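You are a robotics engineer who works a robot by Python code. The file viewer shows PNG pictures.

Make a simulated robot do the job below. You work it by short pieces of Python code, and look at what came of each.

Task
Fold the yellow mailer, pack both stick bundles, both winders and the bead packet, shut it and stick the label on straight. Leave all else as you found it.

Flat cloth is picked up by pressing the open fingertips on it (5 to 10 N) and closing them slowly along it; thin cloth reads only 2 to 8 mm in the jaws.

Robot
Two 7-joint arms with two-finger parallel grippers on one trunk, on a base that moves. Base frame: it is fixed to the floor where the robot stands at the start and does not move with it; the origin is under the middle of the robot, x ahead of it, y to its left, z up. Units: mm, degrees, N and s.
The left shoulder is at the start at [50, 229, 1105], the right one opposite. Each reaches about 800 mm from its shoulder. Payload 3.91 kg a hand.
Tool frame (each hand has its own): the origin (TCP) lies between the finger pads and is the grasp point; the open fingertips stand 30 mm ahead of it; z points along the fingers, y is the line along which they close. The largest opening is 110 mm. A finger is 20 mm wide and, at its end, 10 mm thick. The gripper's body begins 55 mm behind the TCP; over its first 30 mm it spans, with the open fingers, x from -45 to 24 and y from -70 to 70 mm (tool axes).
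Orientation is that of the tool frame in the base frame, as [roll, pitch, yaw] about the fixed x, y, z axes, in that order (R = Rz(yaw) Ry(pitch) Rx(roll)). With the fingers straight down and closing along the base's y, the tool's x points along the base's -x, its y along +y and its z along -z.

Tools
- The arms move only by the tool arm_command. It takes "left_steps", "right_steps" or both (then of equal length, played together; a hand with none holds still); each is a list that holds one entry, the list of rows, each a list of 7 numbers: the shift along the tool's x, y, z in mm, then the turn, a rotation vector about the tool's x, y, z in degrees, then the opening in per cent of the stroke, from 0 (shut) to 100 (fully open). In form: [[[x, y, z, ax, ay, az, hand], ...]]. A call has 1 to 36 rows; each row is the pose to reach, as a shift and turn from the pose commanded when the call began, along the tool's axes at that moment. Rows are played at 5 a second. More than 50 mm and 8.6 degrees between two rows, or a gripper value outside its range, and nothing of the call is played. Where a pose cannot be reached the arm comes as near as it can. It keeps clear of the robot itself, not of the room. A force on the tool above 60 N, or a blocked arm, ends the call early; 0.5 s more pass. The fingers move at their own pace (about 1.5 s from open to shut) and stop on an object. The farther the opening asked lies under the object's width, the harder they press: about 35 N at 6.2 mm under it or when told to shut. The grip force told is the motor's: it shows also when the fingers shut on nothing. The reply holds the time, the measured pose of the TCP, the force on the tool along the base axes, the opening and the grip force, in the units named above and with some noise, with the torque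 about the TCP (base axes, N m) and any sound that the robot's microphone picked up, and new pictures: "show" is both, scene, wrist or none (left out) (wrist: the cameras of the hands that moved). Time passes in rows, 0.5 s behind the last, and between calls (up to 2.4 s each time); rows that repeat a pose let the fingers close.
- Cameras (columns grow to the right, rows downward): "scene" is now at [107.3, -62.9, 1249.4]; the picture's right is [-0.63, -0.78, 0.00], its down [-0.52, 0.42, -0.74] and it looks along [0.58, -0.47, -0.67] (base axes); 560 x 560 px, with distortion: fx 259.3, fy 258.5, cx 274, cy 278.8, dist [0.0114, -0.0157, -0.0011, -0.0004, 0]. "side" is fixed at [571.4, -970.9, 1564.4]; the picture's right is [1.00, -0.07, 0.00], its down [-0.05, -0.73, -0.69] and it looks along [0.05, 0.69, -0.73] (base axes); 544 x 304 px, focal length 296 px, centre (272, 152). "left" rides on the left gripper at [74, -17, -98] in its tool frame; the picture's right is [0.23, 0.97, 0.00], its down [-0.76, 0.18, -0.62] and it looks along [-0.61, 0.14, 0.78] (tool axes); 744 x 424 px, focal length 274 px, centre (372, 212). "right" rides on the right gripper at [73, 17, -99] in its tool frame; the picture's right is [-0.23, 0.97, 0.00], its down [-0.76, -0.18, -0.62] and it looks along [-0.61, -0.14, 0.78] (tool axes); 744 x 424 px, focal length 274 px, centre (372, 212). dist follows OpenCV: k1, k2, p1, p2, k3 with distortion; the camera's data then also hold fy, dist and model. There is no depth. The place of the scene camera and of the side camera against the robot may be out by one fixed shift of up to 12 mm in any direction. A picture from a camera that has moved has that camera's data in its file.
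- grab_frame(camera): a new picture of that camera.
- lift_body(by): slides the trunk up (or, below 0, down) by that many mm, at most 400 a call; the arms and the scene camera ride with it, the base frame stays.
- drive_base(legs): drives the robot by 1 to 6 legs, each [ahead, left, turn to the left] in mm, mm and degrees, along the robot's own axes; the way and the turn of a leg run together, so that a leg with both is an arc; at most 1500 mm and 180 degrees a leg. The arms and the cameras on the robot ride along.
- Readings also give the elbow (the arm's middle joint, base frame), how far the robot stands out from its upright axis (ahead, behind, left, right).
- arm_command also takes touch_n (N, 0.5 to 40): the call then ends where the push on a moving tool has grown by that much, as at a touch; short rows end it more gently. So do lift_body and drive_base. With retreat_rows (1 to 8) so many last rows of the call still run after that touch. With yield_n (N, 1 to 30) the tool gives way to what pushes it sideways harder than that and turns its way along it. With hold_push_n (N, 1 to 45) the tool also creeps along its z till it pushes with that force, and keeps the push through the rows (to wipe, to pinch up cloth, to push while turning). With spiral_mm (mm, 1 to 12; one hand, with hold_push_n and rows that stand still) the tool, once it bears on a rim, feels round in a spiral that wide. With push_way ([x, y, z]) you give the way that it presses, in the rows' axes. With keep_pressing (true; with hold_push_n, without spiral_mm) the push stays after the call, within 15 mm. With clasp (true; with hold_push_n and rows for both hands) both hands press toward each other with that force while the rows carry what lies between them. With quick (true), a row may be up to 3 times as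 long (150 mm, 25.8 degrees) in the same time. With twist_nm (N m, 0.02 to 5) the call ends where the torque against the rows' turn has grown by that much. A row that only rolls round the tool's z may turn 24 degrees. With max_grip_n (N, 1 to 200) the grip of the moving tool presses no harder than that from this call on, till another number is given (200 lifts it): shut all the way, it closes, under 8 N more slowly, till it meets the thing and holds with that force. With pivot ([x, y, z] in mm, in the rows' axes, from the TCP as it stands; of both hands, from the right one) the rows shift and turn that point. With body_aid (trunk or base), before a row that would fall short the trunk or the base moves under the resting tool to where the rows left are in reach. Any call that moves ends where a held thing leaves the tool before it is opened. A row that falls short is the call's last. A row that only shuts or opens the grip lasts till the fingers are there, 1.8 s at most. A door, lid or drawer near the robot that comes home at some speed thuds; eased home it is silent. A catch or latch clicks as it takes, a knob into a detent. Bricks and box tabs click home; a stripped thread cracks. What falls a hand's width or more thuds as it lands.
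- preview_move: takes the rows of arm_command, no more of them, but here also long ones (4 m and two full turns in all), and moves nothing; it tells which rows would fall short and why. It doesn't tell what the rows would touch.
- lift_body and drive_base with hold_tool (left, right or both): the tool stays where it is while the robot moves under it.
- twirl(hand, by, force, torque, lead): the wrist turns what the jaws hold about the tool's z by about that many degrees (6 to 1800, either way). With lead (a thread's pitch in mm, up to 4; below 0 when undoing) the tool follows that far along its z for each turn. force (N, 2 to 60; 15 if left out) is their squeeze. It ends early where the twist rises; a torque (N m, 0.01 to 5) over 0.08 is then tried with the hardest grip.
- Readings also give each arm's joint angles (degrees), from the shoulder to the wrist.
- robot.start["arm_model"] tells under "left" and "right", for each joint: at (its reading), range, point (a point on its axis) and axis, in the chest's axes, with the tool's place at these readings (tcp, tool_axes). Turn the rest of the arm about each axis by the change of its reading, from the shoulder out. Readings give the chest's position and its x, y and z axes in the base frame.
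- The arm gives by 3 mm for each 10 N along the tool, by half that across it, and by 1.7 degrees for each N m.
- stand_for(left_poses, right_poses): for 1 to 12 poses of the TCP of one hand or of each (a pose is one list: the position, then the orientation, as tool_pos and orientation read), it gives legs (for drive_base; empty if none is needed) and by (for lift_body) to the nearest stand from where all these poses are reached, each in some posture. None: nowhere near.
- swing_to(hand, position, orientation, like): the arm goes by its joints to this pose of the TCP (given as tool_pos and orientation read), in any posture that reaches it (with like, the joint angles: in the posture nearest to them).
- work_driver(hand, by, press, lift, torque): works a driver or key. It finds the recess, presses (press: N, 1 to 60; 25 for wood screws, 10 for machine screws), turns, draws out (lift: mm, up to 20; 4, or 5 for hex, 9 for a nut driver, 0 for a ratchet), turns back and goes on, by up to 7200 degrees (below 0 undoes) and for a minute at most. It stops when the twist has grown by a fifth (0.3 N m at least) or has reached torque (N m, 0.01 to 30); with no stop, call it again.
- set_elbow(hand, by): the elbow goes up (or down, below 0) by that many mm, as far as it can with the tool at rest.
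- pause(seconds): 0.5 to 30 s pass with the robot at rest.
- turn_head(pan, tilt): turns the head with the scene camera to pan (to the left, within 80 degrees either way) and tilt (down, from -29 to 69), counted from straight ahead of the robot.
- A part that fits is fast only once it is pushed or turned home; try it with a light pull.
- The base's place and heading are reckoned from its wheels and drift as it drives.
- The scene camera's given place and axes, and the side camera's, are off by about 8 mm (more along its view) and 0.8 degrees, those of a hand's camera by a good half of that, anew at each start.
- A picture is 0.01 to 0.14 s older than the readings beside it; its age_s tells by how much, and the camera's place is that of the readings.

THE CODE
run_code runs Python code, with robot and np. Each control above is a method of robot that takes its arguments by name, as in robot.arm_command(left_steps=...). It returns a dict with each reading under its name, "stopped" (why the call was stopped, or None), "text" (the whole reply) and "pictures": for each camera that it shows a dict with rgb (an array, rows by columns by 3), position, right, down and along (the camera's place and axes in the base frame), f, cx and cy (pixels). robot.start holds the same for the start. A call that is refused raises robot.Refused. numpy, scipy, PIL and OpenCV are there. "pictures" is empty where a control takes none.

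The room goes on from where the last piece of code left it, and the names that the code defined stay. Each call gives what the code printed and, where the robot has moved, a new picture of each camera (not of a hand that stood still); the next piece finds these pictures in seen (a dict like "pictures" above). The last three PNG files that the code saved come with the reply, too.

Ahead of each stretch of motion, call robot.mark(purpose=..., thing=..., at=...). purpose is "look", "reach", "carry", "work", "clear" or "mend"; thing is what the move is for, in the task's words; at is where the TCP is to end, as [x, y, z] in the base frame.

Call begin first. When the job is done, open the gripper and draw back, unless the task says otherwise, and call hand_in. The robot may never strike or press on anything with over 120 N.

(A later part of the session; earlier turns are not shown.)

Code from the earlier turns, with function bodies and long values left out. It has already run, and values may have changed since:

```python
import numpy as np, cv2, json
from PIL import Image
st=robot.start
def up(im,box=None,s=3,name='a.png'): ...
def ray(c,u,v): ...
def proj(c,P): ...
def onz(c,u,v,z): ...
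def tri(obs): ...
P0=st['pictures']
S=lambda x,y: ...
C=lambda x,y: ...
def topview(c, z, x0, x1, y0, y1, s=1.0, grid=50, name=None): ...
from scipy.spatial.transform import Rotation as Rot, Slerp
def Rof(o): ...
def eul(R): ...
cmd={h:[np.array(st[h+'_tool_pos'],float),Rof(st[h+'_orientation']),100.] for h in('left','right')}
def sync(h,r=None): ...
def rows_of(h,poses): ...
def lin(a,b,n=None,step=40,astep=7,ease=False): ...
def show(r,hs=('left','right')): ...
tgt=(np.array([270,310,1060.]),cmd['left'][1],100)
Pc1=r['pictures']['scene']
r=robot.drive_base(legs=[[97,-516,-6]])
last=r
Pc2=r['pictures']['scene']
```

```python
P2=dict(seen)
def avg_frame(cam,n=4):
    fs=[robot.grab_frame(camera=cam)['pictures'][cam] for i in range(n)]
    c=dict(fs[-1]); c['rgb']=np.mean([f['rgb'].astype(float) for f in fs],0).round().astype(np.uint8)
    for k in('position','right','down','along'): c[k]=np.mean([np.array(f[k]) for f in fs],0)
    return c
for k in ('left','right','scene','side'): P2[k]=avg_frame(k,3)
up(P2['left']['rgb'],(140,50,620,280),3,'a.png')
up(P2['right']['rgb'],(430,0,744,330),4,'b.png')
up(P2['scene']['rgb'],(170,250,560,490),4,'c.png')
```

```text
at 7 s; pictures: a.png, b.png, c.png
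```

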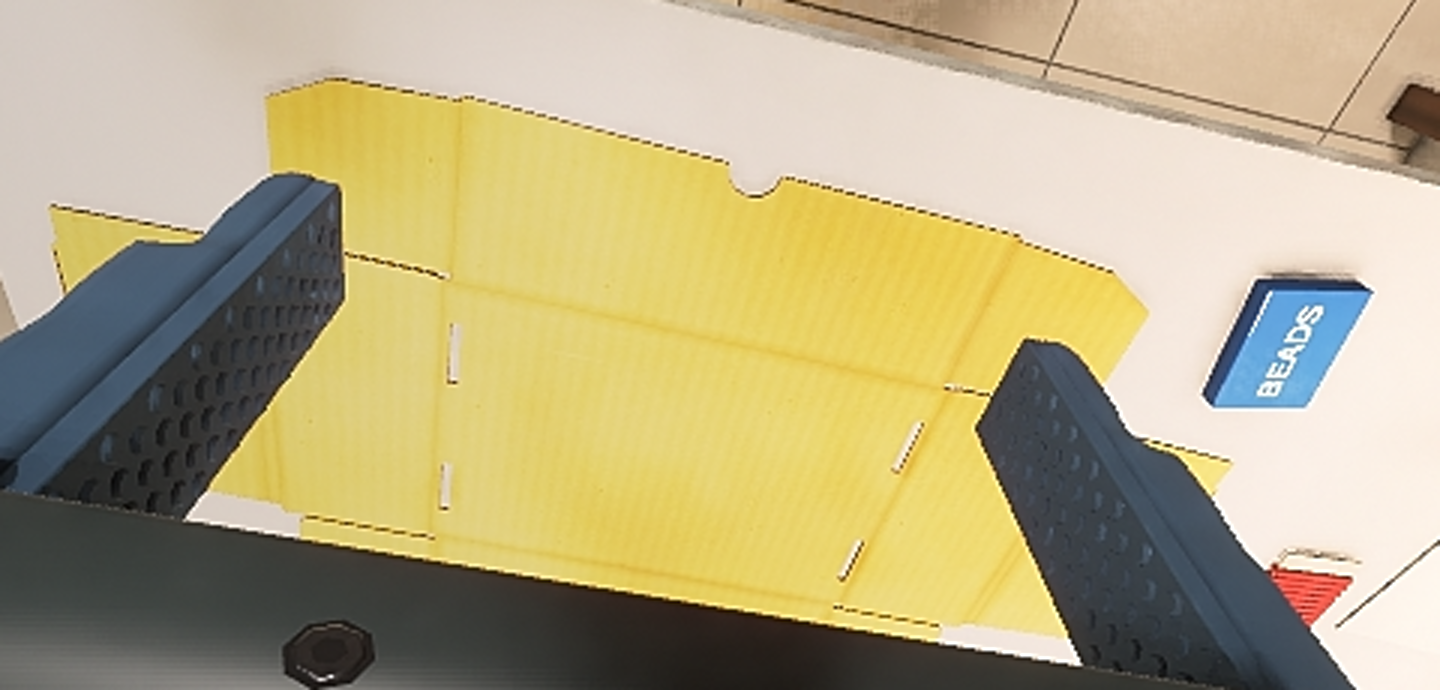

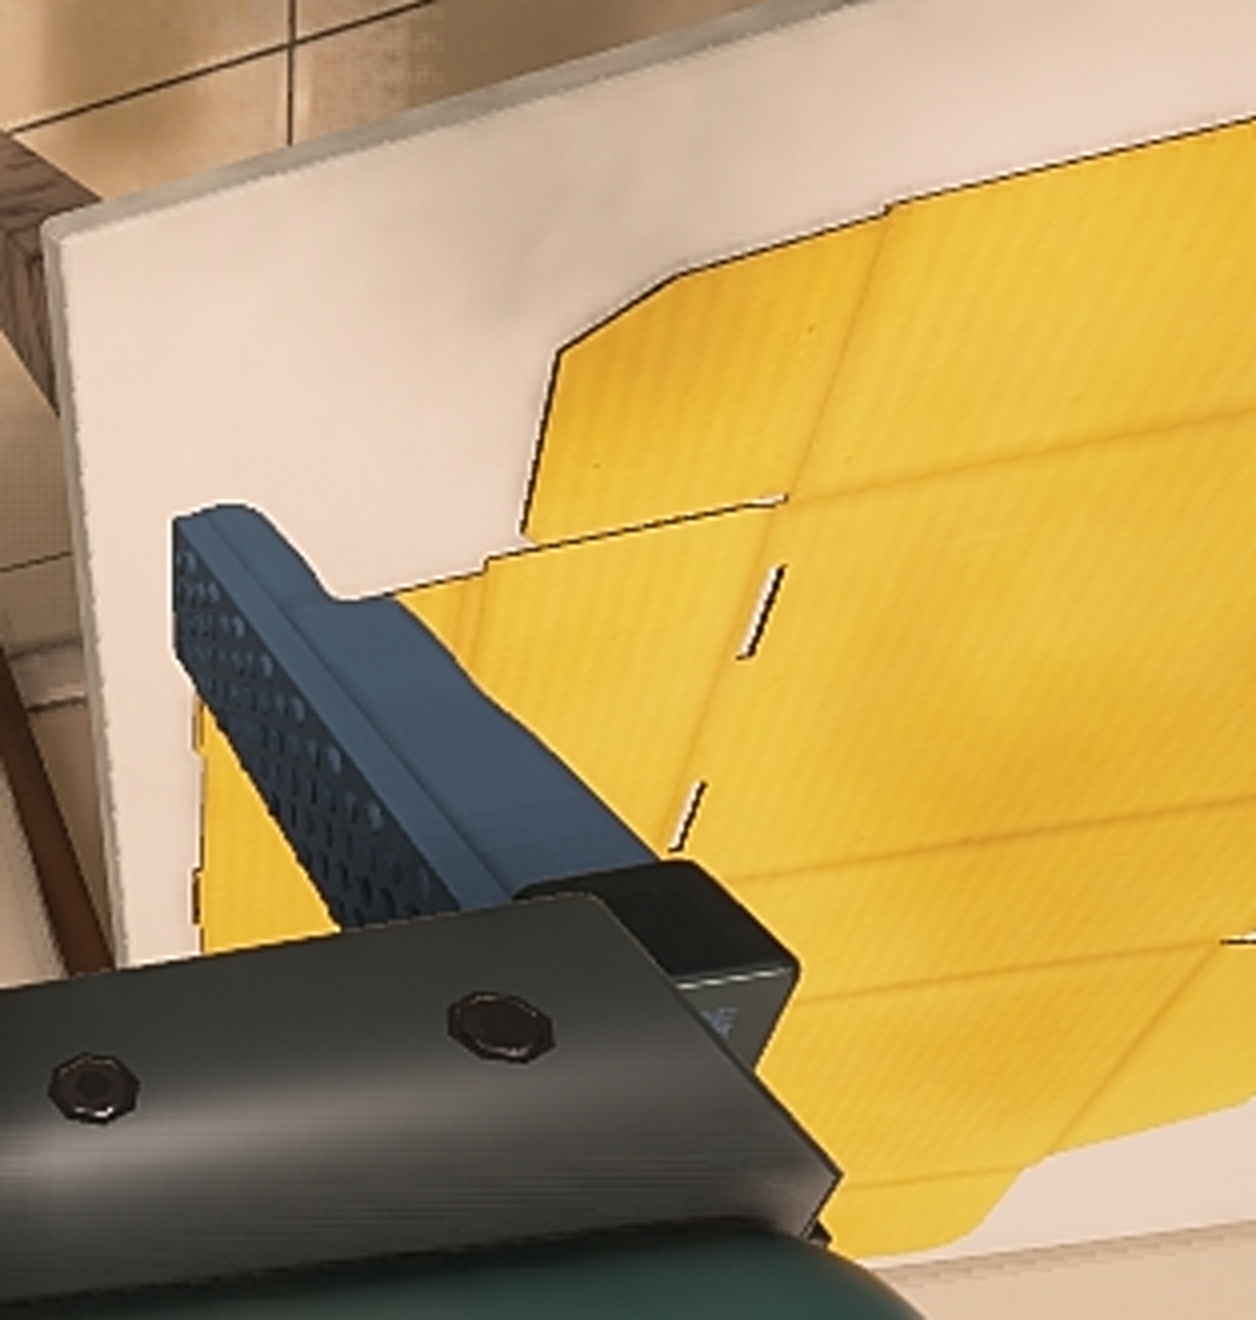

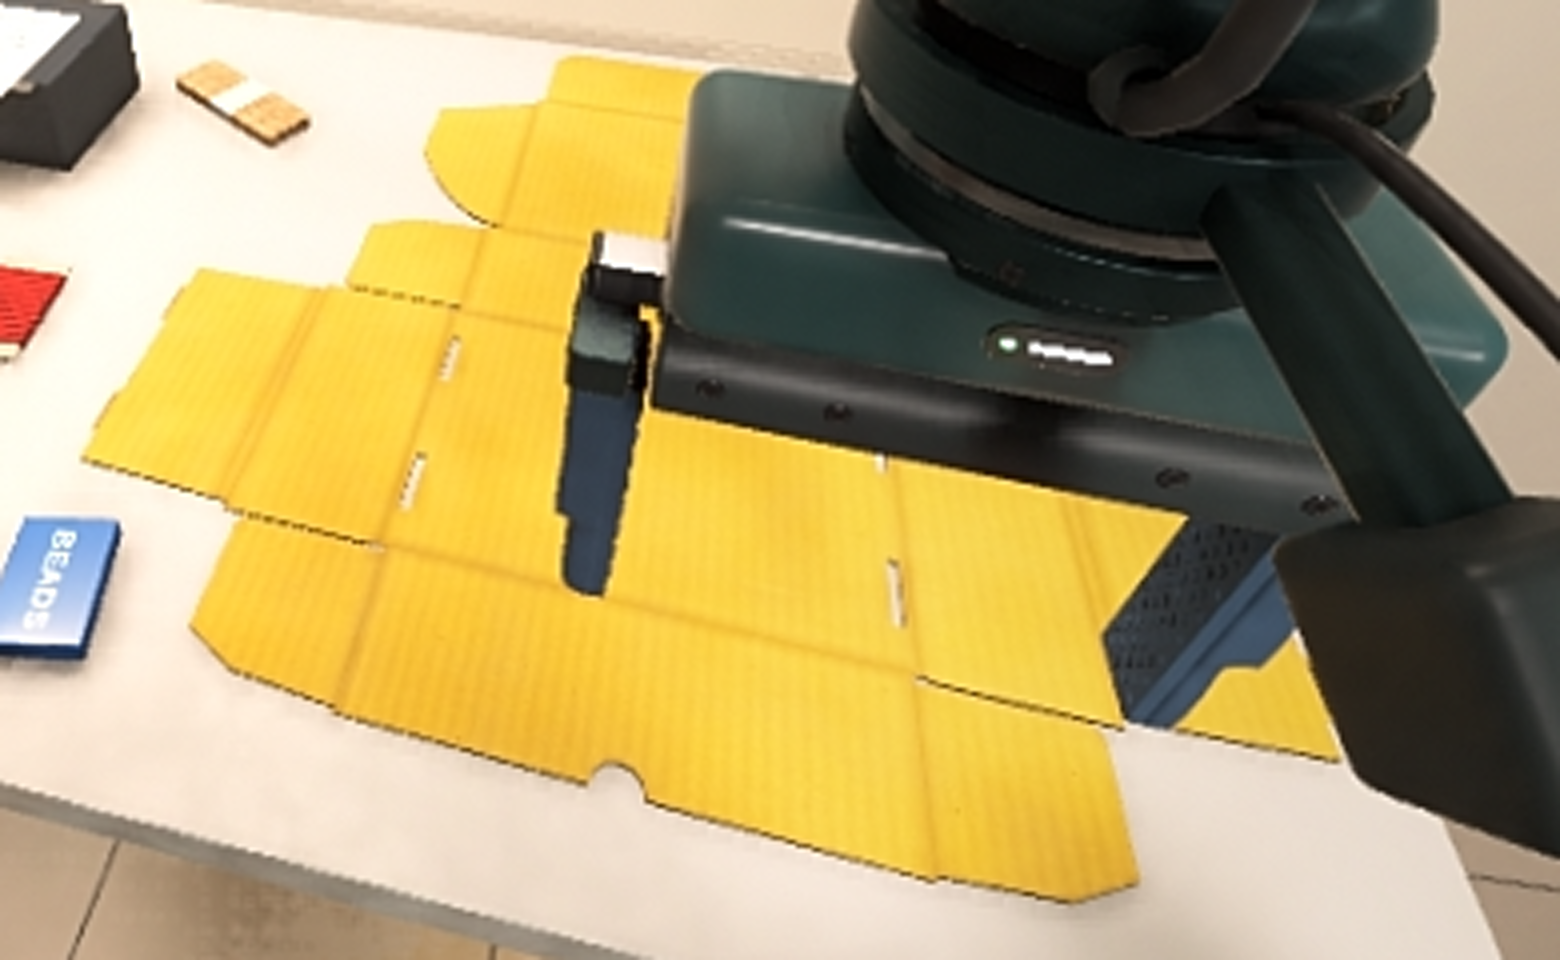

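```python
def px(c,x0,y0,s): return lambda x,y:(c,x0+(x+.5)/s-.5,y0+(y+.5)/s-.5)
L=px(P2['left'],140,50,3); Rr=px(P2['right'],430,0,4); C2=px(P2['scene'],170,250,4)
pts={
'FR base corner':[L(447,276),Rr(786,498),C2(917,681)],
'FR ear tip a':[L(267,96),Rr(558,352),C2(1137,884)],
'FR ear tip b':[L(333,79),Rr(680,275),C2(1073,903)],
'FR wall top':[L(464,97),Rr(888,208),C2(935,881)],
'slot RF near':[L(455,324),Rr(779,566),C2(900,627)],
'slot RF far':[L(452,382),Rr(744,657),C2(893,561)],
'slot RB near':[L(446,465),Rr(701,784),C2(882,471)],
'slot RB far':[L(444,508),Rr(676,849)],
'R inner front corner':[L(50,205),C2(1338,762)],
'L inner front corner':[L(1232,460),C2(82,460)],
'FL base corner':[L(945,386),C2(383,548)],
'FL ear a':[L(1149,312),C2(191,627)],
'FL ear b':[L(1115,271),C2(233,669)],
'FL wall top':[L(1016,235),C2(335,712)],
'slot LF near':[L(918,423),C2(405,507)],
'slot LF far':[L(896,471),C2(419,455)],
'slot LB near':[L(858,541),C2(446,380)],
'slot LB far':[L(841,579),C2(456,339)],
'BL base corner':[L(833,607),C2(461,307)],
'notch a':[L(729,162),C2(646,800)],
'notch b':[L(783,177),C2(586,785)],
}
for k,v in pts.items():
    P,e=tri(v); s=''
    if len(v)==3: s=str(tri(v[:2]))
    print(k,P,e,s,' | L on 812',onz(*v[0],812))
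topview(P2['left'],812,330,730,-900,-200,2,name='t1.png')
topview(P2['right'],812,330,950,-900,-400,2,name='t2.png')
topview(P2['scene'],812,330,950,-900,-100,1.8,name='t3.png');
```

```text
FR base corner [ 444.5 -672.3  815.7] [5.0, 3.4, 5.1] (array([ 441.9, -675.9,  822. ]), [2.1, 2.1])  | L on 812 [ 444.4 -678.   812. ]
FR ear tip a [ 380.1 -737.   815. ] [6.2, 4.7, 6.0] (array([ 378.3, -740.3,  822.2]), [3.4, 3.4])  | L on 812 [ 377.7 -743.9  812. ]
FR ear tip b [ 370.  -710.6  816.3] [6.0, 4.3, 5.5] (array([ 368.3, -714.1,  823. ]), [3.2, 3.2])  | L on 812 [ 368.  -717.4  812. ]
FR wall top [ 371.  -662.9  813.3] [5.5, 4.3, 4.5] (array([ 369.5, -666.4,  819. ]), [3.5, 3.5])  | L on 812 [ 367.8 -667.3  812. ]
slot RF near [ 467.2 -670.   816.2] [4.7, 3.0, 4.9] (array([ 464.4, -673.4,  822.2]), [1.7, 1.7])  | L on 812 [ 468.1 -675.6  812. ]
slot RF far [ 498.7 -673.3  816. ] [4.4, 2.4, 4.5] (array([ 495.6, -676.4,  821.5]), [1.3, 1.3])  | L on 812 [ 500.2 -678.5  812. ]
slot RB near [ 547.8 -678.1  817.3] [4.5, 2.1, 5.0] (array([ 544.2, -681.3,  823.2]), [0.5, 0.5])  | L on 812 [ 552.5 -684.3  812. ]
slot RB far [ 573.6 -684.   822.6] [0.1, 0.1]   | L on 812 [ 582.8 -687.   812. ]
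R inner front corner [ 427.8 -825.8  825.6] [6.3, 6.3]   | L on 812 [ 434.5 -843.4  812. ]
L inner front corner [ 487.6 -283.2  822.8] [0.7, 0.7]   | L on 812 [ 493.6 -273.8  812. ]
FL base corner [ 473.6 -435.5  806.4] [0.4, 0.4]   | L on 812 [ 470.  -438.1  812. ]
FL ear a [ 416.4 -362.5  820.3] [0.9, 0.9]   | L on 812 [ 418.9 -357.4  812. ]
FL ear b [ 401.1 -385.7  819.9] [1.9, 1.9]   | L on 812 [ 402. -382.  812.]
FL wall top [ 395.1 -429.9  809.3] [2.1, 2.1]   | L on 812 [ 392.1 -432.   812. ]
slot LF near [ 496.8 -442.3  806.4] [0.2, 0.2]   | L on 812 [ 493.  -444.7  812. ]
slot LF far [ 528.7 -444.5  805.6] [0.3, 0.3]   | L on 812 [ 524.4 -447.1  812. ]
slot LB near [ 579.8 -452.2  806. ] [1.2, 1.2]   | L on 812 [ 576.1 -454.3  812. ]
slot LB far [ 611.5 -454.1  805.1] [1.6, 1.6]   | L on 812 [ 607.1 -456.5  812. ]
BL base corner [ 633.3 -454.3  808.4] [1.2, 1.2]   | L on 812 [ 631.3 -455.6  812. ]
notch a [ 385.6 -558.   796.6] [2.8, 2.8]   | L on 812 [ 378.3 -560.4  812. ]
notch b [ 388.3 -534.   796.1] [2.2, 2.2]   | L on 812 [ 381.3 -537.2  812. ]
at 7 s; pictures: t1.png, t2.png, t3.png
```

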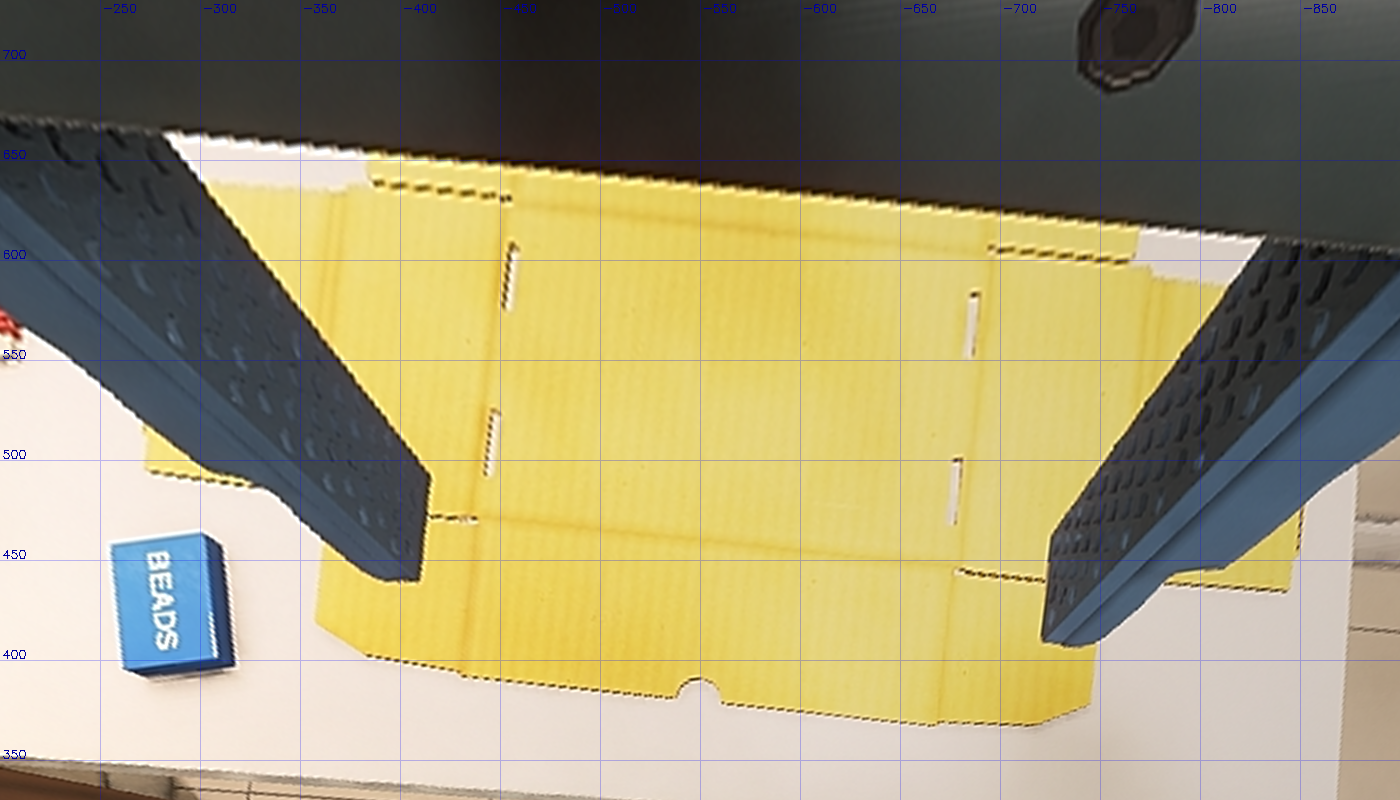

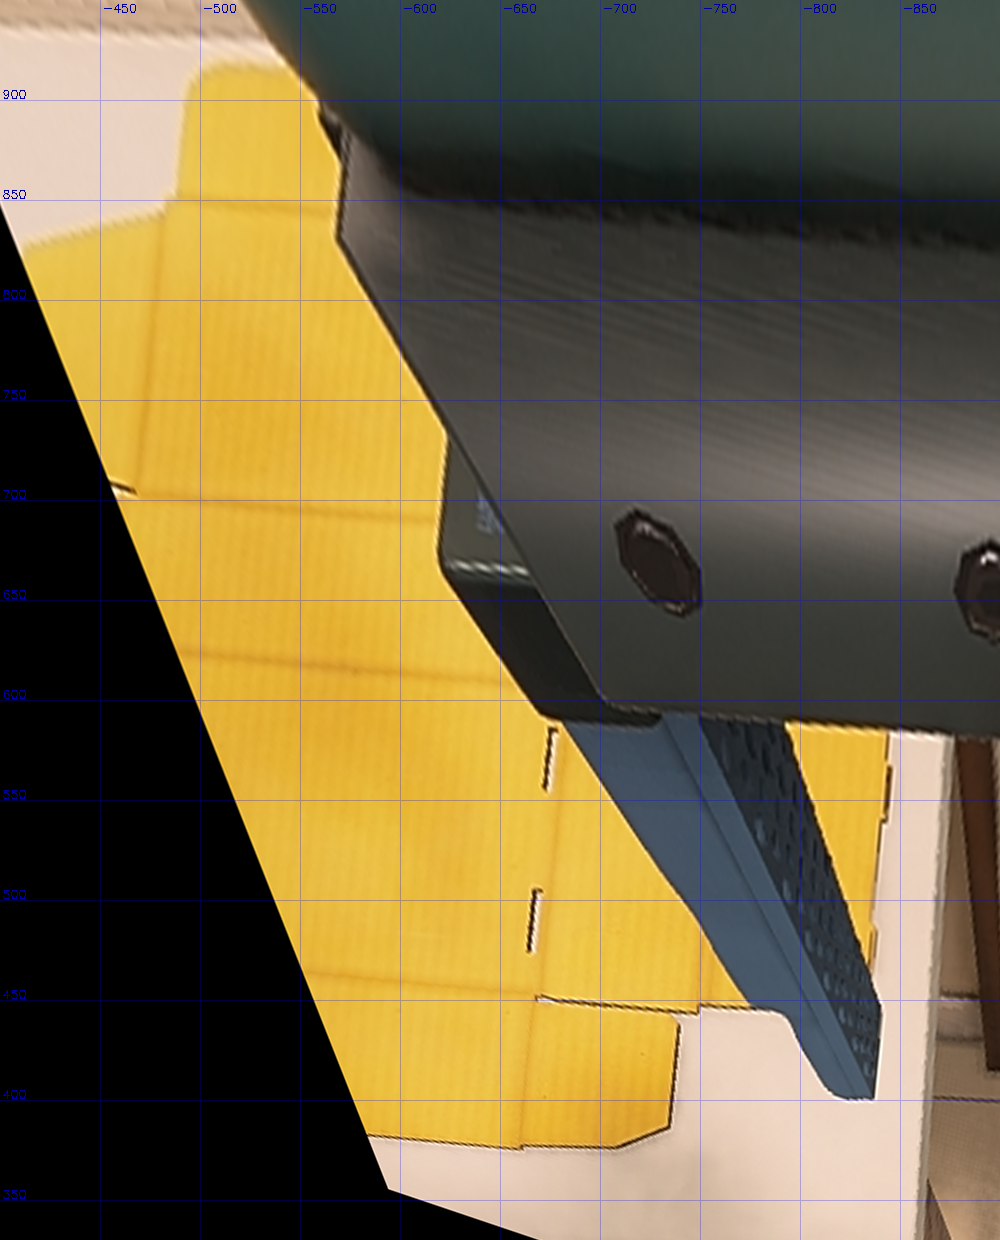

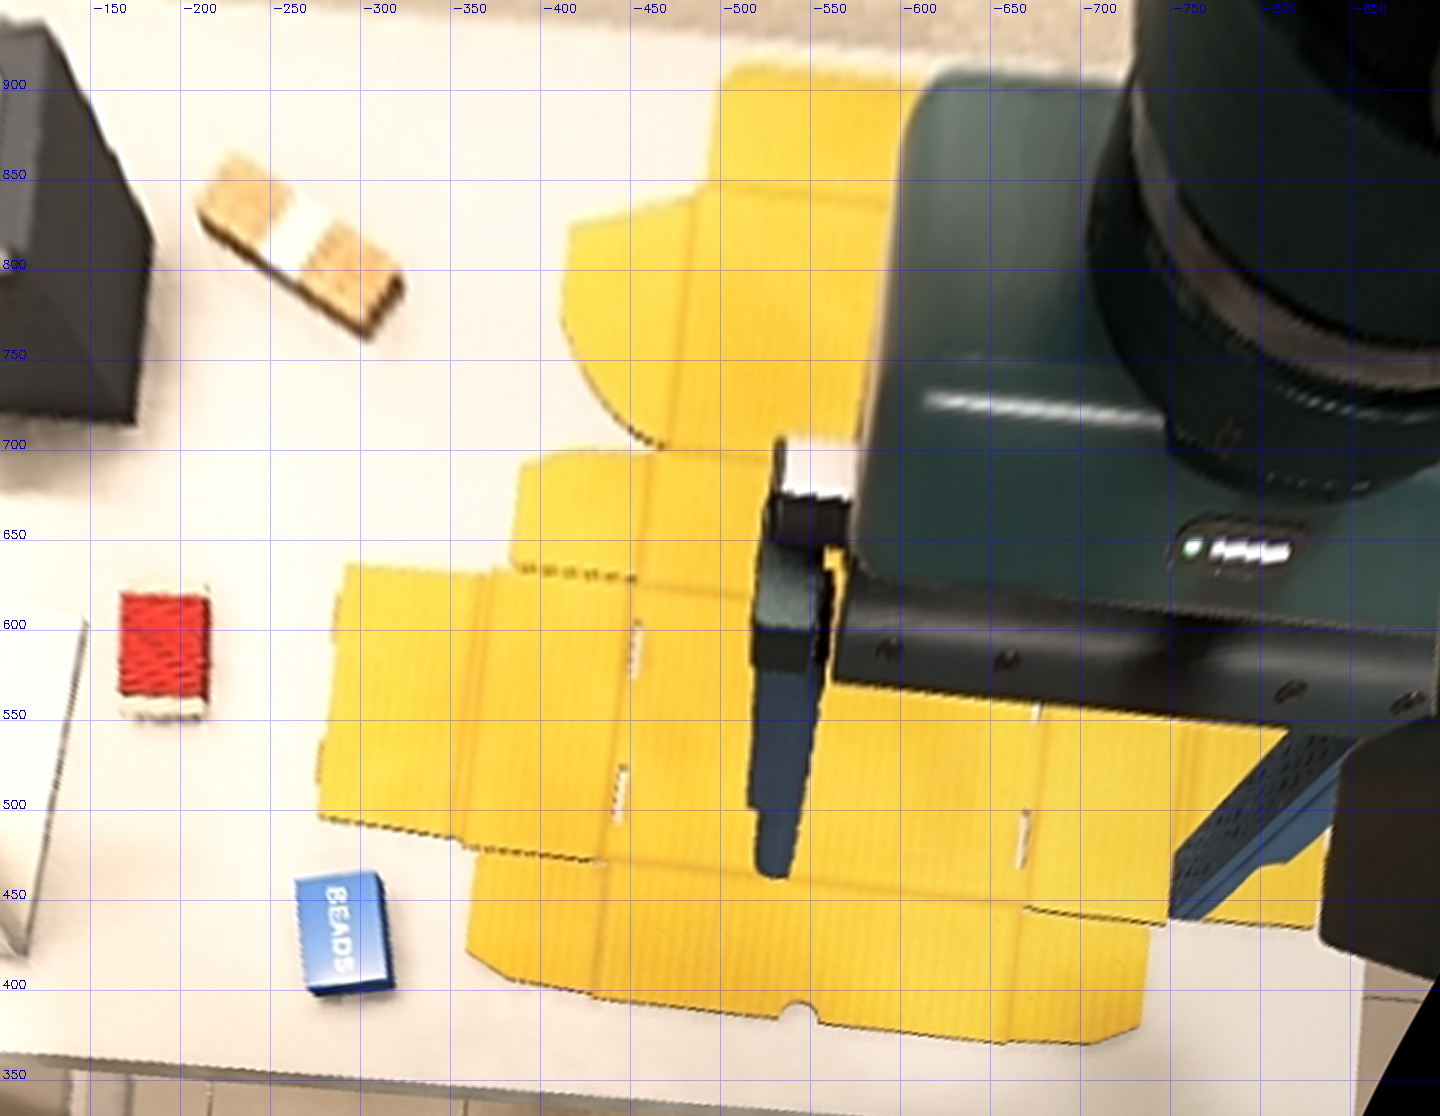

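```python
def tool_of(h,r=None):
    r=r or last
    return np.array(r[h+'_tool_pos'],float),Rof(r[h+'_orientation'])
def draw(c,segs,box=None,s=3,name=None,col=(255,0,0),pts=None):
    im=c['rgb']
    if box is None: box=(0,0,im.shape[1],im.shape[0])
    im=cv2.resize(im[box[1]:box[3],box[0]:box[2]],None,fx=s,fy=s,interpolation=cv2.INTER_CUBIC).copy()
    f=lambda P:((proj(c,P)-np.array(box[:2])+.5)*s-.5)
    for sg in segs:
        sg=np.array(sg,float)
        if np.min((sg-np.array(c['position']))@np.array(c['along']))<5: continue
        q=f(sg)
        cv2.polylines(im,[np.round(q*16).astype(np.int32)],False,col,1,cv2.LINE_AA,4)
    if pts is not None:
        for q in f(pts): cv2.circle(im,tuple(np.round(q).astype(int)),3,col,1)
    if name: Image.fromarray(im).save(name)
    return im
for h in('left','right'):
    p,R=tool_of(h)
    c=P2[h]
    print(h,R.T@(np.array(c['position'])-p),[np.round(R.T@np.array(c[k]),4).tolist() for k in('right','down','along')])
    segs=[]
    for sy in(-1,1):
        segs.append([p+R@np.array(q) for q in [(10,sy*55,-30),(10,sy*55,30),(-10,sy*55,30),(-10,sy*55,-30)]])
        segs.append([p+R@np.array(q) for q in [(10,sy*55,30),(10,sy*65,30),(10,sy*65,0)]])
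    draw(c,segs,(100,80,640,320),3,h+'.png')
```

```text
left [ 73.8 -17.5 -98.2] [[0.2263, 0.974, -0.0005], [-0.7607, 0.1764, -0.6247], [-0.6084, 0.1418, 0.7809]]
right [ 73.7  16.8 -96.8] [[-0.2277, 0.9737, 0.0002], [-0.7606, -0.1777, -0.6245], [-0.608, -0.1423, 0.781]]
at 7 s; pictures: left.png, right.png
```

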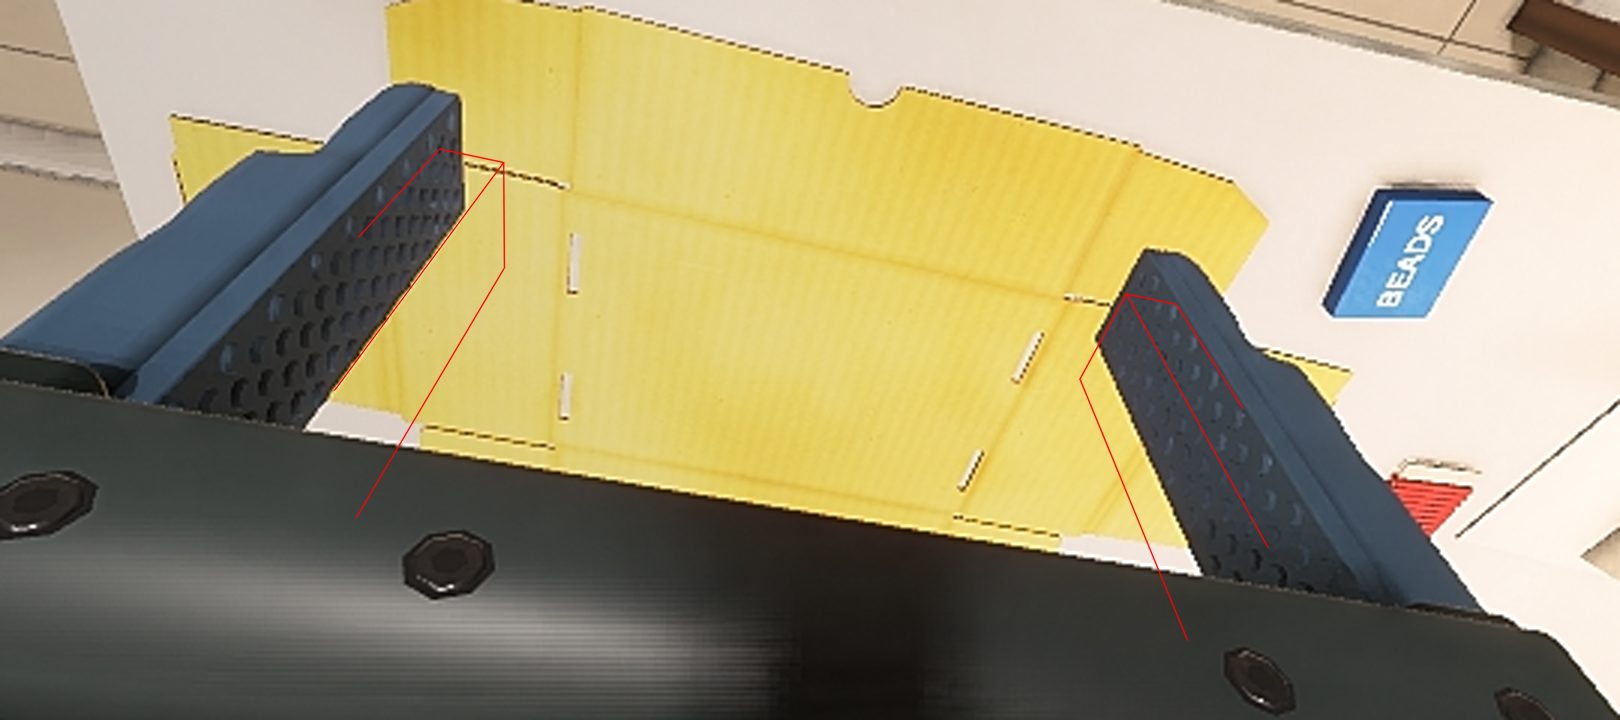

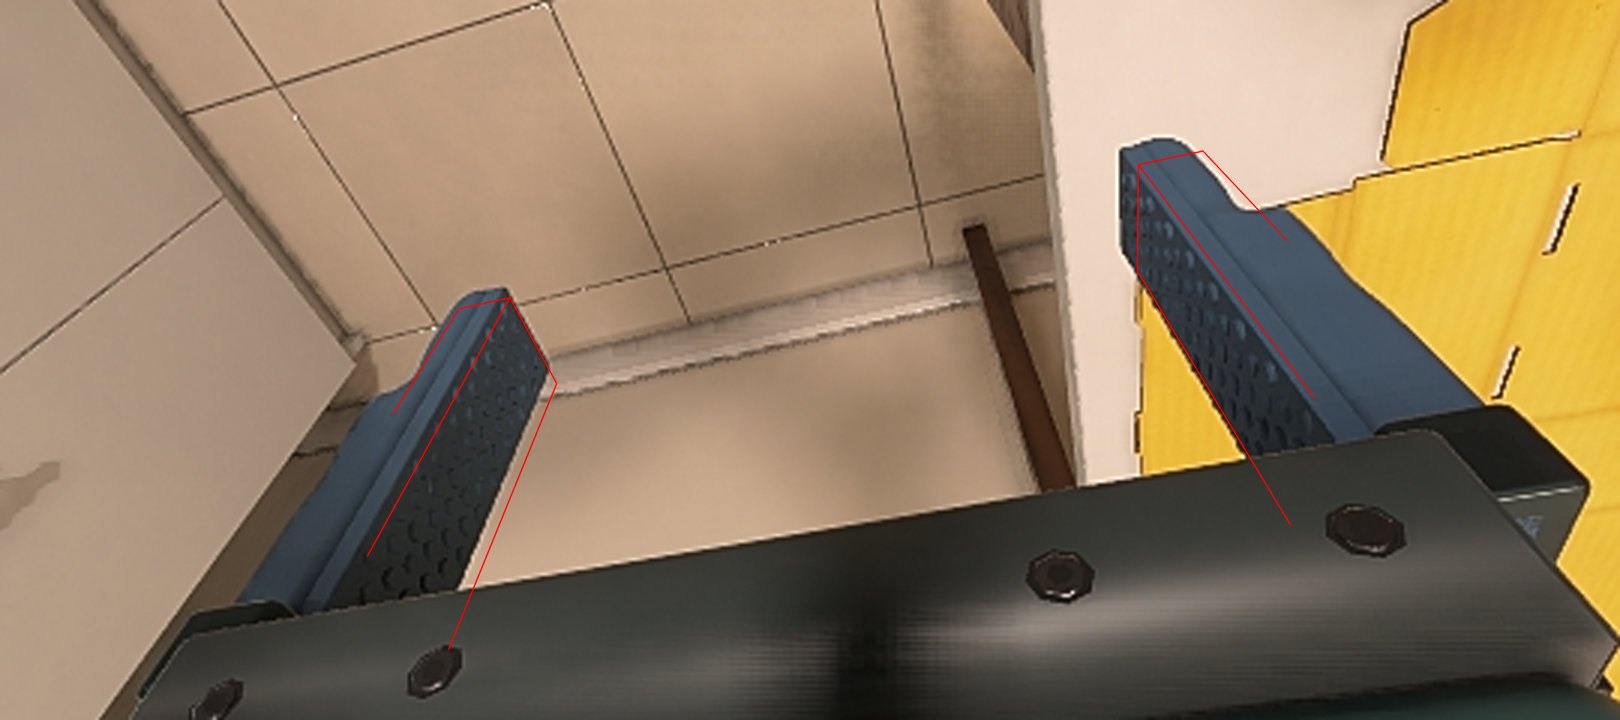

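```python
from scipy.optimize import least_squares
def camR(c): return np.stack([np.array(c['right'],float),np.array(c['down'],float),np.array(c['along'],float)],1)
def corr(c,e,w=None):
    R=camR(c); U,_,Vt=np.linalg.svd(R); R=U@Vt
    d=dict(c); p=np.array(c['position'],float)+R@e[:3]; R2=R@Rot.from_rotvec(e[3:6],degrees=True).as_matrix()
    if w is not None:
        Rz=Rot.from_euler('z',w[2],degrees=True).as_matrix(); p=Rz@p+np.array([w[0],w[1],0]); R2=Rz@R2
    d['position']=p; d['right'],d['down'],d['along']=R2.T
    return d
views={'side':('side',P0['side'],None,(150,0,4)),'sc0':('scene',P0['scene'],0,(0,150,3)),'r0':('right',P0['right'],0,(100,120,2)),'l0':('left',P0['left'],0,(0,60,2)),
 'l2':('left',P2['left'],None,(140,50,3)),'r2':('right',P2['right'],None,(430,0,4)),'sc2':('scene',P2['scene'],None,(170,250,4))}
O={
'FRb':dict(l2=(447,276),r2=(786,498),sc2=(917,681),side=(262,1099)),
'FRea':dict(l2=(267,96),r2=(558,352),sc2=(1137,884),r0=(124,197)),
'FReb':dict(l2=(333,79),r2=(680,275),sc2=(1073,903),r0=(141,180),side=(138,1168)),
'FRw':dict(l2=(464,97),r2=(888,208),sc2=(935,881),r0=(203,167),side=(147,1092)),
'sRFn':dict(l2=(455,324),r2=(779,566),sc2=(900,627),side=(301,1091)),
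'sRFf':dict(l2=(452,382),r2=(744,657),sc2=(893,561),side=(353,1092)),
'sRBn':dict(l2=(446,465),r2=(701,784),sc2=(882,471),side=(429,1095)),
'sRBf':dict(l2=(444,508),r2=(676,849),side=(481,1096)),
'RiF':dict(l2=(50,205),sc2=(1338,762),r0=(72,268)),
'LiF':dict(l2=(1232,460),sc2=(82,460),side=(347,632),sc0=(736,425),r0=(761,197)),
'LiB':dict(sc2=(200,268),side=(514,634),sc0=(667,333)),
'FLb':dict(l2=(945,386),sc2=(383,548),side=(316,787),sc0=(905,360),r0=(545,213),l0=(80,175)),
'FLea':dict(l2=(1149,312),sc2=(191,627),side=(252,714),sc0=(876,431),r0=(637,138),l0=(182,127)),
'FLeb':dict(l2=(1115,271),sc2=(233,669),side=(233,740),sc0=(907,429),r0=(601,127),l0=(128,94)),
'FLw':dict(l2=(1016,235),sc2=(335,712),side=(217,787),sc0=(962,409),r0=(523,129),l0=(28,57)),
'sLFn':dict(l2=(918,423),sc2=(405,507),side=(343,793),sc0=(892,344),r0=(542,235),l0=(84,200)),
'sLFf':dict(l2=(896,471),sc2=(419,455),side=(383,793),sc0=(871,328),r0=(547,262),l0=(101,237)),
'sLBn':dict(l2=(858,541),sc2=(446,380),side=(450,796),sc0=(843,299)),
'sLBf':dict(l2=(841,579),sc2=(456,339),side=(492,796),sc0=(825,285)),
'BLb':dict(l2=(833,607),sc2=(461,307),side=(521,792),sc0=(808,272)),
'BRb':dict(l2=(436,537),side=(516,1106)),
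'BLe0':dict(sc2=(346,283),side=(526,720),sc0=(745,295)),
'BLe1':dict(sc2=(372,226),side=(596,721),sc0=(721,273)),
'dL':dict(sc2=(440,110),side=(770,738),sc0=(675,212)),
'lidL':dict(sc2=(499,226),side=(627,804),sc0=(772,241),r2=(1222,941)),
'tuckL':dict(sc2=(548,100),side=(824,815),sc0=(716,186),r2=(1027,1166)),
'na':dict(l2=(729,162),sc2=(646,800),side=(181,939)),
'nb':dict(l2=(783,177),sc2=(586,785),side=(188,910)),
'Lo':dict(sc2=(226,509),r0=(650,202),l0=(218,209),sc0=(826,395),side=(330,706)),
}
flat=['FRb','sRFn','sRFf','sRBn','sRBf','FLb','sLFn','sLFf','sLBn','sLBf','BLb','BRb']
def uv(vn,xy):
    x0,y0,s=views[vn][3]; return np.array([x0+(xy[0]+.5)/s-.5,y0+(xy[1]+.5)/s-.5])
names=list(O); cams=['left','right','scene','side']
X0=np.array([tri([(views[v][1],*uv(v,q)) for v,q in O[n].items()])[0] for n in names])
# hand-fixed features, in tool frame
HT={'left':dict(position=np.array([73.8,-17.5,-98.2]),right=[0.2263,0.974,-0.0005],down=[-0.7607,0.1764,-0.6247],along=[-0.6084,0.1418,0.7809],f=273.8,cx=372.,cy=212.),
    'right':dict(position=np.array([73.7,16.8,-96.8]),right=[-0.2277,0.9737,0.0002],down=[-0.7606,-0.1777,-0.6245],along=[-0.608,-0.1423,0.781],f=273.8,cx=372.,cy=212.)}
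FO={'left':[(460,97),(464,208),(1143,251),(1096,340),(45,503),(448,565),(1259,680),(1527,714)],'right':[(508,289),(548,375),(1120,150),(1121,255),(216,698),(434,671),(1061,576),(1365,531)]}
def hand_pts(g): 
    w,zt,sx,sz,a,b=g
    return np.array([(w,-55,zt),(-w,-55,zt),(w,55,zt),(-w,55,zt),(sx,-a,sz),(sx,-b,sz),(sx,b,sz),(sx,a,sz)])
def res(x):
    E=dict(zip(cams,x[:24].reshape(4,6))); w=x[24:27]; g=x[27:33]; zt=x[33]; X=x[34:].reshape(-1,3); out=[]
    cc={v:corr(c,E[k],w if b==0 else None) for v,(k,c,b,_) in views.items()}
    for i,n in enumerate(names):
        for v,q in O[n].items(): out+=list((proj(cc[v],X[i])[0]-uv(v,q))/0.5)
        if n in flat: out.append((X[i,2]-zt)/0.2)
    for h in('left','right'):
        q=(np.array(FO[h])+.5)/3-.5+np.array([100,80])
        out+=list((proj(corr(HT[h],E[h]),hand_pts(g))-q).ravel()/0.7)
    for k in cams:
        s=0.6 if k in('left','right') else 1
        out+=list(E[k][:3]/(8*s+(6 if k in('scene','side') else 0)))+list(E[k][3:]/(0.8*s))
    out+=list(w/np.array([8,8,0.6])); out+=[(g[0]-10)/0.5,(g[1]-30)/0.5]
    return np.array(out)
x0=np.concatenate([np.zeros(27),[10,30,24,-62,50,25],[812],X0.ravel()])
sol=least_squares(res,x0,loss='soft_l1')
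x=sol.x; CE=dict(zip(cams,x[:24].reshape(4,6)))
np.set_printoptions(precision=2,suppress=True)
print(CE,x[24:34],np.sqrt(np.mean(sol.fun**2)))
XP=dict(zip(names,x[34:].reshape(-1,3)))
for n in names: print(n,XP[n].round(1))
```

```text
{'left': array([ 0.62,  5.48, 12.49, -0.3 ,  0.4 , -0.09]), 'right': array([ 3.31,  2.43, -2.65, -0.1 , -0.62,  0.32]), 'scene': array([ 6.74, -8.13, -2.2 ,  0.12, -0.89, -0.3 ]), 'side': array([ 4.39, -6.25, -3.88, -0.06,  0.06,  0.17])} [ -3.15  13.63   0.02   9.56  29.99  21.72 -61.4   46.57  25.77 815.04] 0.7508755922652116
FRb [ 453.8 -670.2  815.1]
FRea [ 389.4 -735.   815.2]
FReb [ 378.7 -708.6  817.3]
FRw [ 379.5 -661.1  814.7]
sRFn [ 477.  -667.5  815.1]
sRFf [ 508.8 -670.8  815. ]
sRBn [ 559.1 -675.6  815.1]
sRBf [ 589.2 -678.8  815. ]
RiF [ 445.1 -830.8  815.6]
LiF [ 501.  -274.6  814.5]
LiB [ 643.2 -288.4  815.4]
FLb [ 478.7 -434.9  815. ]
FLea [ 427.6 -357.5  813.9]
FLeb [ 412.5 -381.1  813.9]
FLw [ 403.  -429.8  812.7]
sLFn [ 500.5 -442.1  815. ]
sLFf [ 531.2 -444.5  815. ]
sLBn [ 582.  -451.1  815.1]
sLBf [ 612.8 -453.   815. ]
BLb [ 637.1 -451.7  815.1]
BRb [ 611.7 -685.   815. ]
BLe0 [ 646.4 -380.2  814.8]
BLe1 [ 702.3 -384.5  811.5]
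dL [ 839.1 -410.6  811.6]
lidL [ 717.3 -464.7  809.3]
tuckL [ 865.6 -486.2  809.2]
na [ 389.2 -556.5  815.3]
nb [ 392.  -533.6  813.9]
Lo [ 486.7 -355.5  814.1]
at 7 s; pictures: none, as the robot has not moved
```

```python
def cal(name,c): return corr(c,CE[name])
BX=dict(c=np.array([545.3,-560.5,815.]),a=-6.1)
def BR(): return Rot.from_euler('z',BX['a'],degrees=True).as_matrix()
def W(u,v,w=0): return BX['c']+BR()@np.array([u,v,w],float)
def B(P): return (np.array(P,float)-BX['c'])@BR()
def boxview(c,w,u0,u1,v0,v1,s=2,grid=20,name=None):
    us=np.arange(u1,u0,-1/s); vs=np.arange(v1,v0,-1/s)
    U,V=np.meshgrid(us,vs,indexing='ij')
    P=BX['c']+np.stack([U.ravel(),V.ravel(),np.full(U.size,w)],1)@BR().T
    q=proj(c,P).astype(np.float32); q[((P-np.array(c['position']))@np.array(c['along']))<10]=-100
    im=np.ascontiguousarray(cv2.remap(c['rgb'],q[:,0].reshape(U.shape),q[:,1].reshape(U.shape),cv2.INTER_CUBIC))
    ov=im.copy()
    for u in np.arange(np.ceil(u0/grid)*grid,u1,grid):
        r=int(round((u1-u)*s)); cv2.line(ov,(0,r),(im.shape[1],r),(0,0,255),1)
    for v in np.arange(np.ceil(v0/grid)*grid,v1,grid):
        q=int(round((v1-v)*s)); cv2.line(ov,(q,0),(q,im.shape[0]),(0,0,255),1)
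    im=cv2.addWeighted(im,0.85,ov,0.15,0)
    for u in np.arange(np.ceil(u0/grid)*grid,u1,grid): cv2.putText(im,str(int(u)),(2,int((u1-u)*s)+4),0,0.4,(0,0,200),1)
    for v in np.arange(np.ceil(v0/grid)*grid,v1,grid): cv2.putText(im,str(int(v)),(int((v1-v)*s)-12,12),0,0.38,(0,0,200),1)
    if name: Image.fromarray(im).save(name)
    return im
for n in names: print(n,B(XP[n]).round(1))
boxview(cal('side',P2['side']),0,-200,400,-220,320,2.2,name='t1.png')
boxview(cal('left',P2['left']),0,-200,120,-320,320,2.4,name='t2.png')
boxview(cal('right',P2['right']),0,-200,400,-320,160,2.2,name='t3.png');
```

```text
FRb [ -79.3 -118.8    0.1]
FRea [-136.5 -190.1    0.2]
FReb [-149.9 -165.     2.3]
FRw [-154.2 -117.7   -0.3]
sRFn [ -56.6 -113.7    0.1]
sRFf [ -24.6 -113.5    0. ]
sRBn [  26.  -113.     0.1]
sRBf [  56.2 -113.     0. ]
RiF [ -70.9 -279.4    0.6]
LiF [-74.4 279.5  -0.5]
LiB [ 68.5 281.    0.4]
FLb [-79.6 117.8  -0. ]
FLea [-138.6  189.3   -1.1]
FLeb [-151.2  164.3   -1.1]
FLw [-155.4  114.8   -2.3]
sLFn [-57.1 113.    0. ]
sLFf [-26.3 113.8   0. ]
sLBn [ 24.9 112.6   0.1]
sLBf [ 55.7 114.1   0. ]
BLb [ 79.7 117.9   0.1]
BRb [  79.2 -116.8    0. ]
BLe0 [ 81.3 190.1  -0.2]
BLe1 [137.4 191.7  -3.5]
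dL [276.2 180.3  -3.4]
lidL [160.8 113.5  -5.7]
tuckL [310.6 107.9  -5.8]
na [-155.6  -12.6    0.3]
nb [-155.3   10.5   -1.1]
Lo [-80.1 197.6  -0.9]
at 7 s; pictures: t1.png, t2.png, t3.png
```

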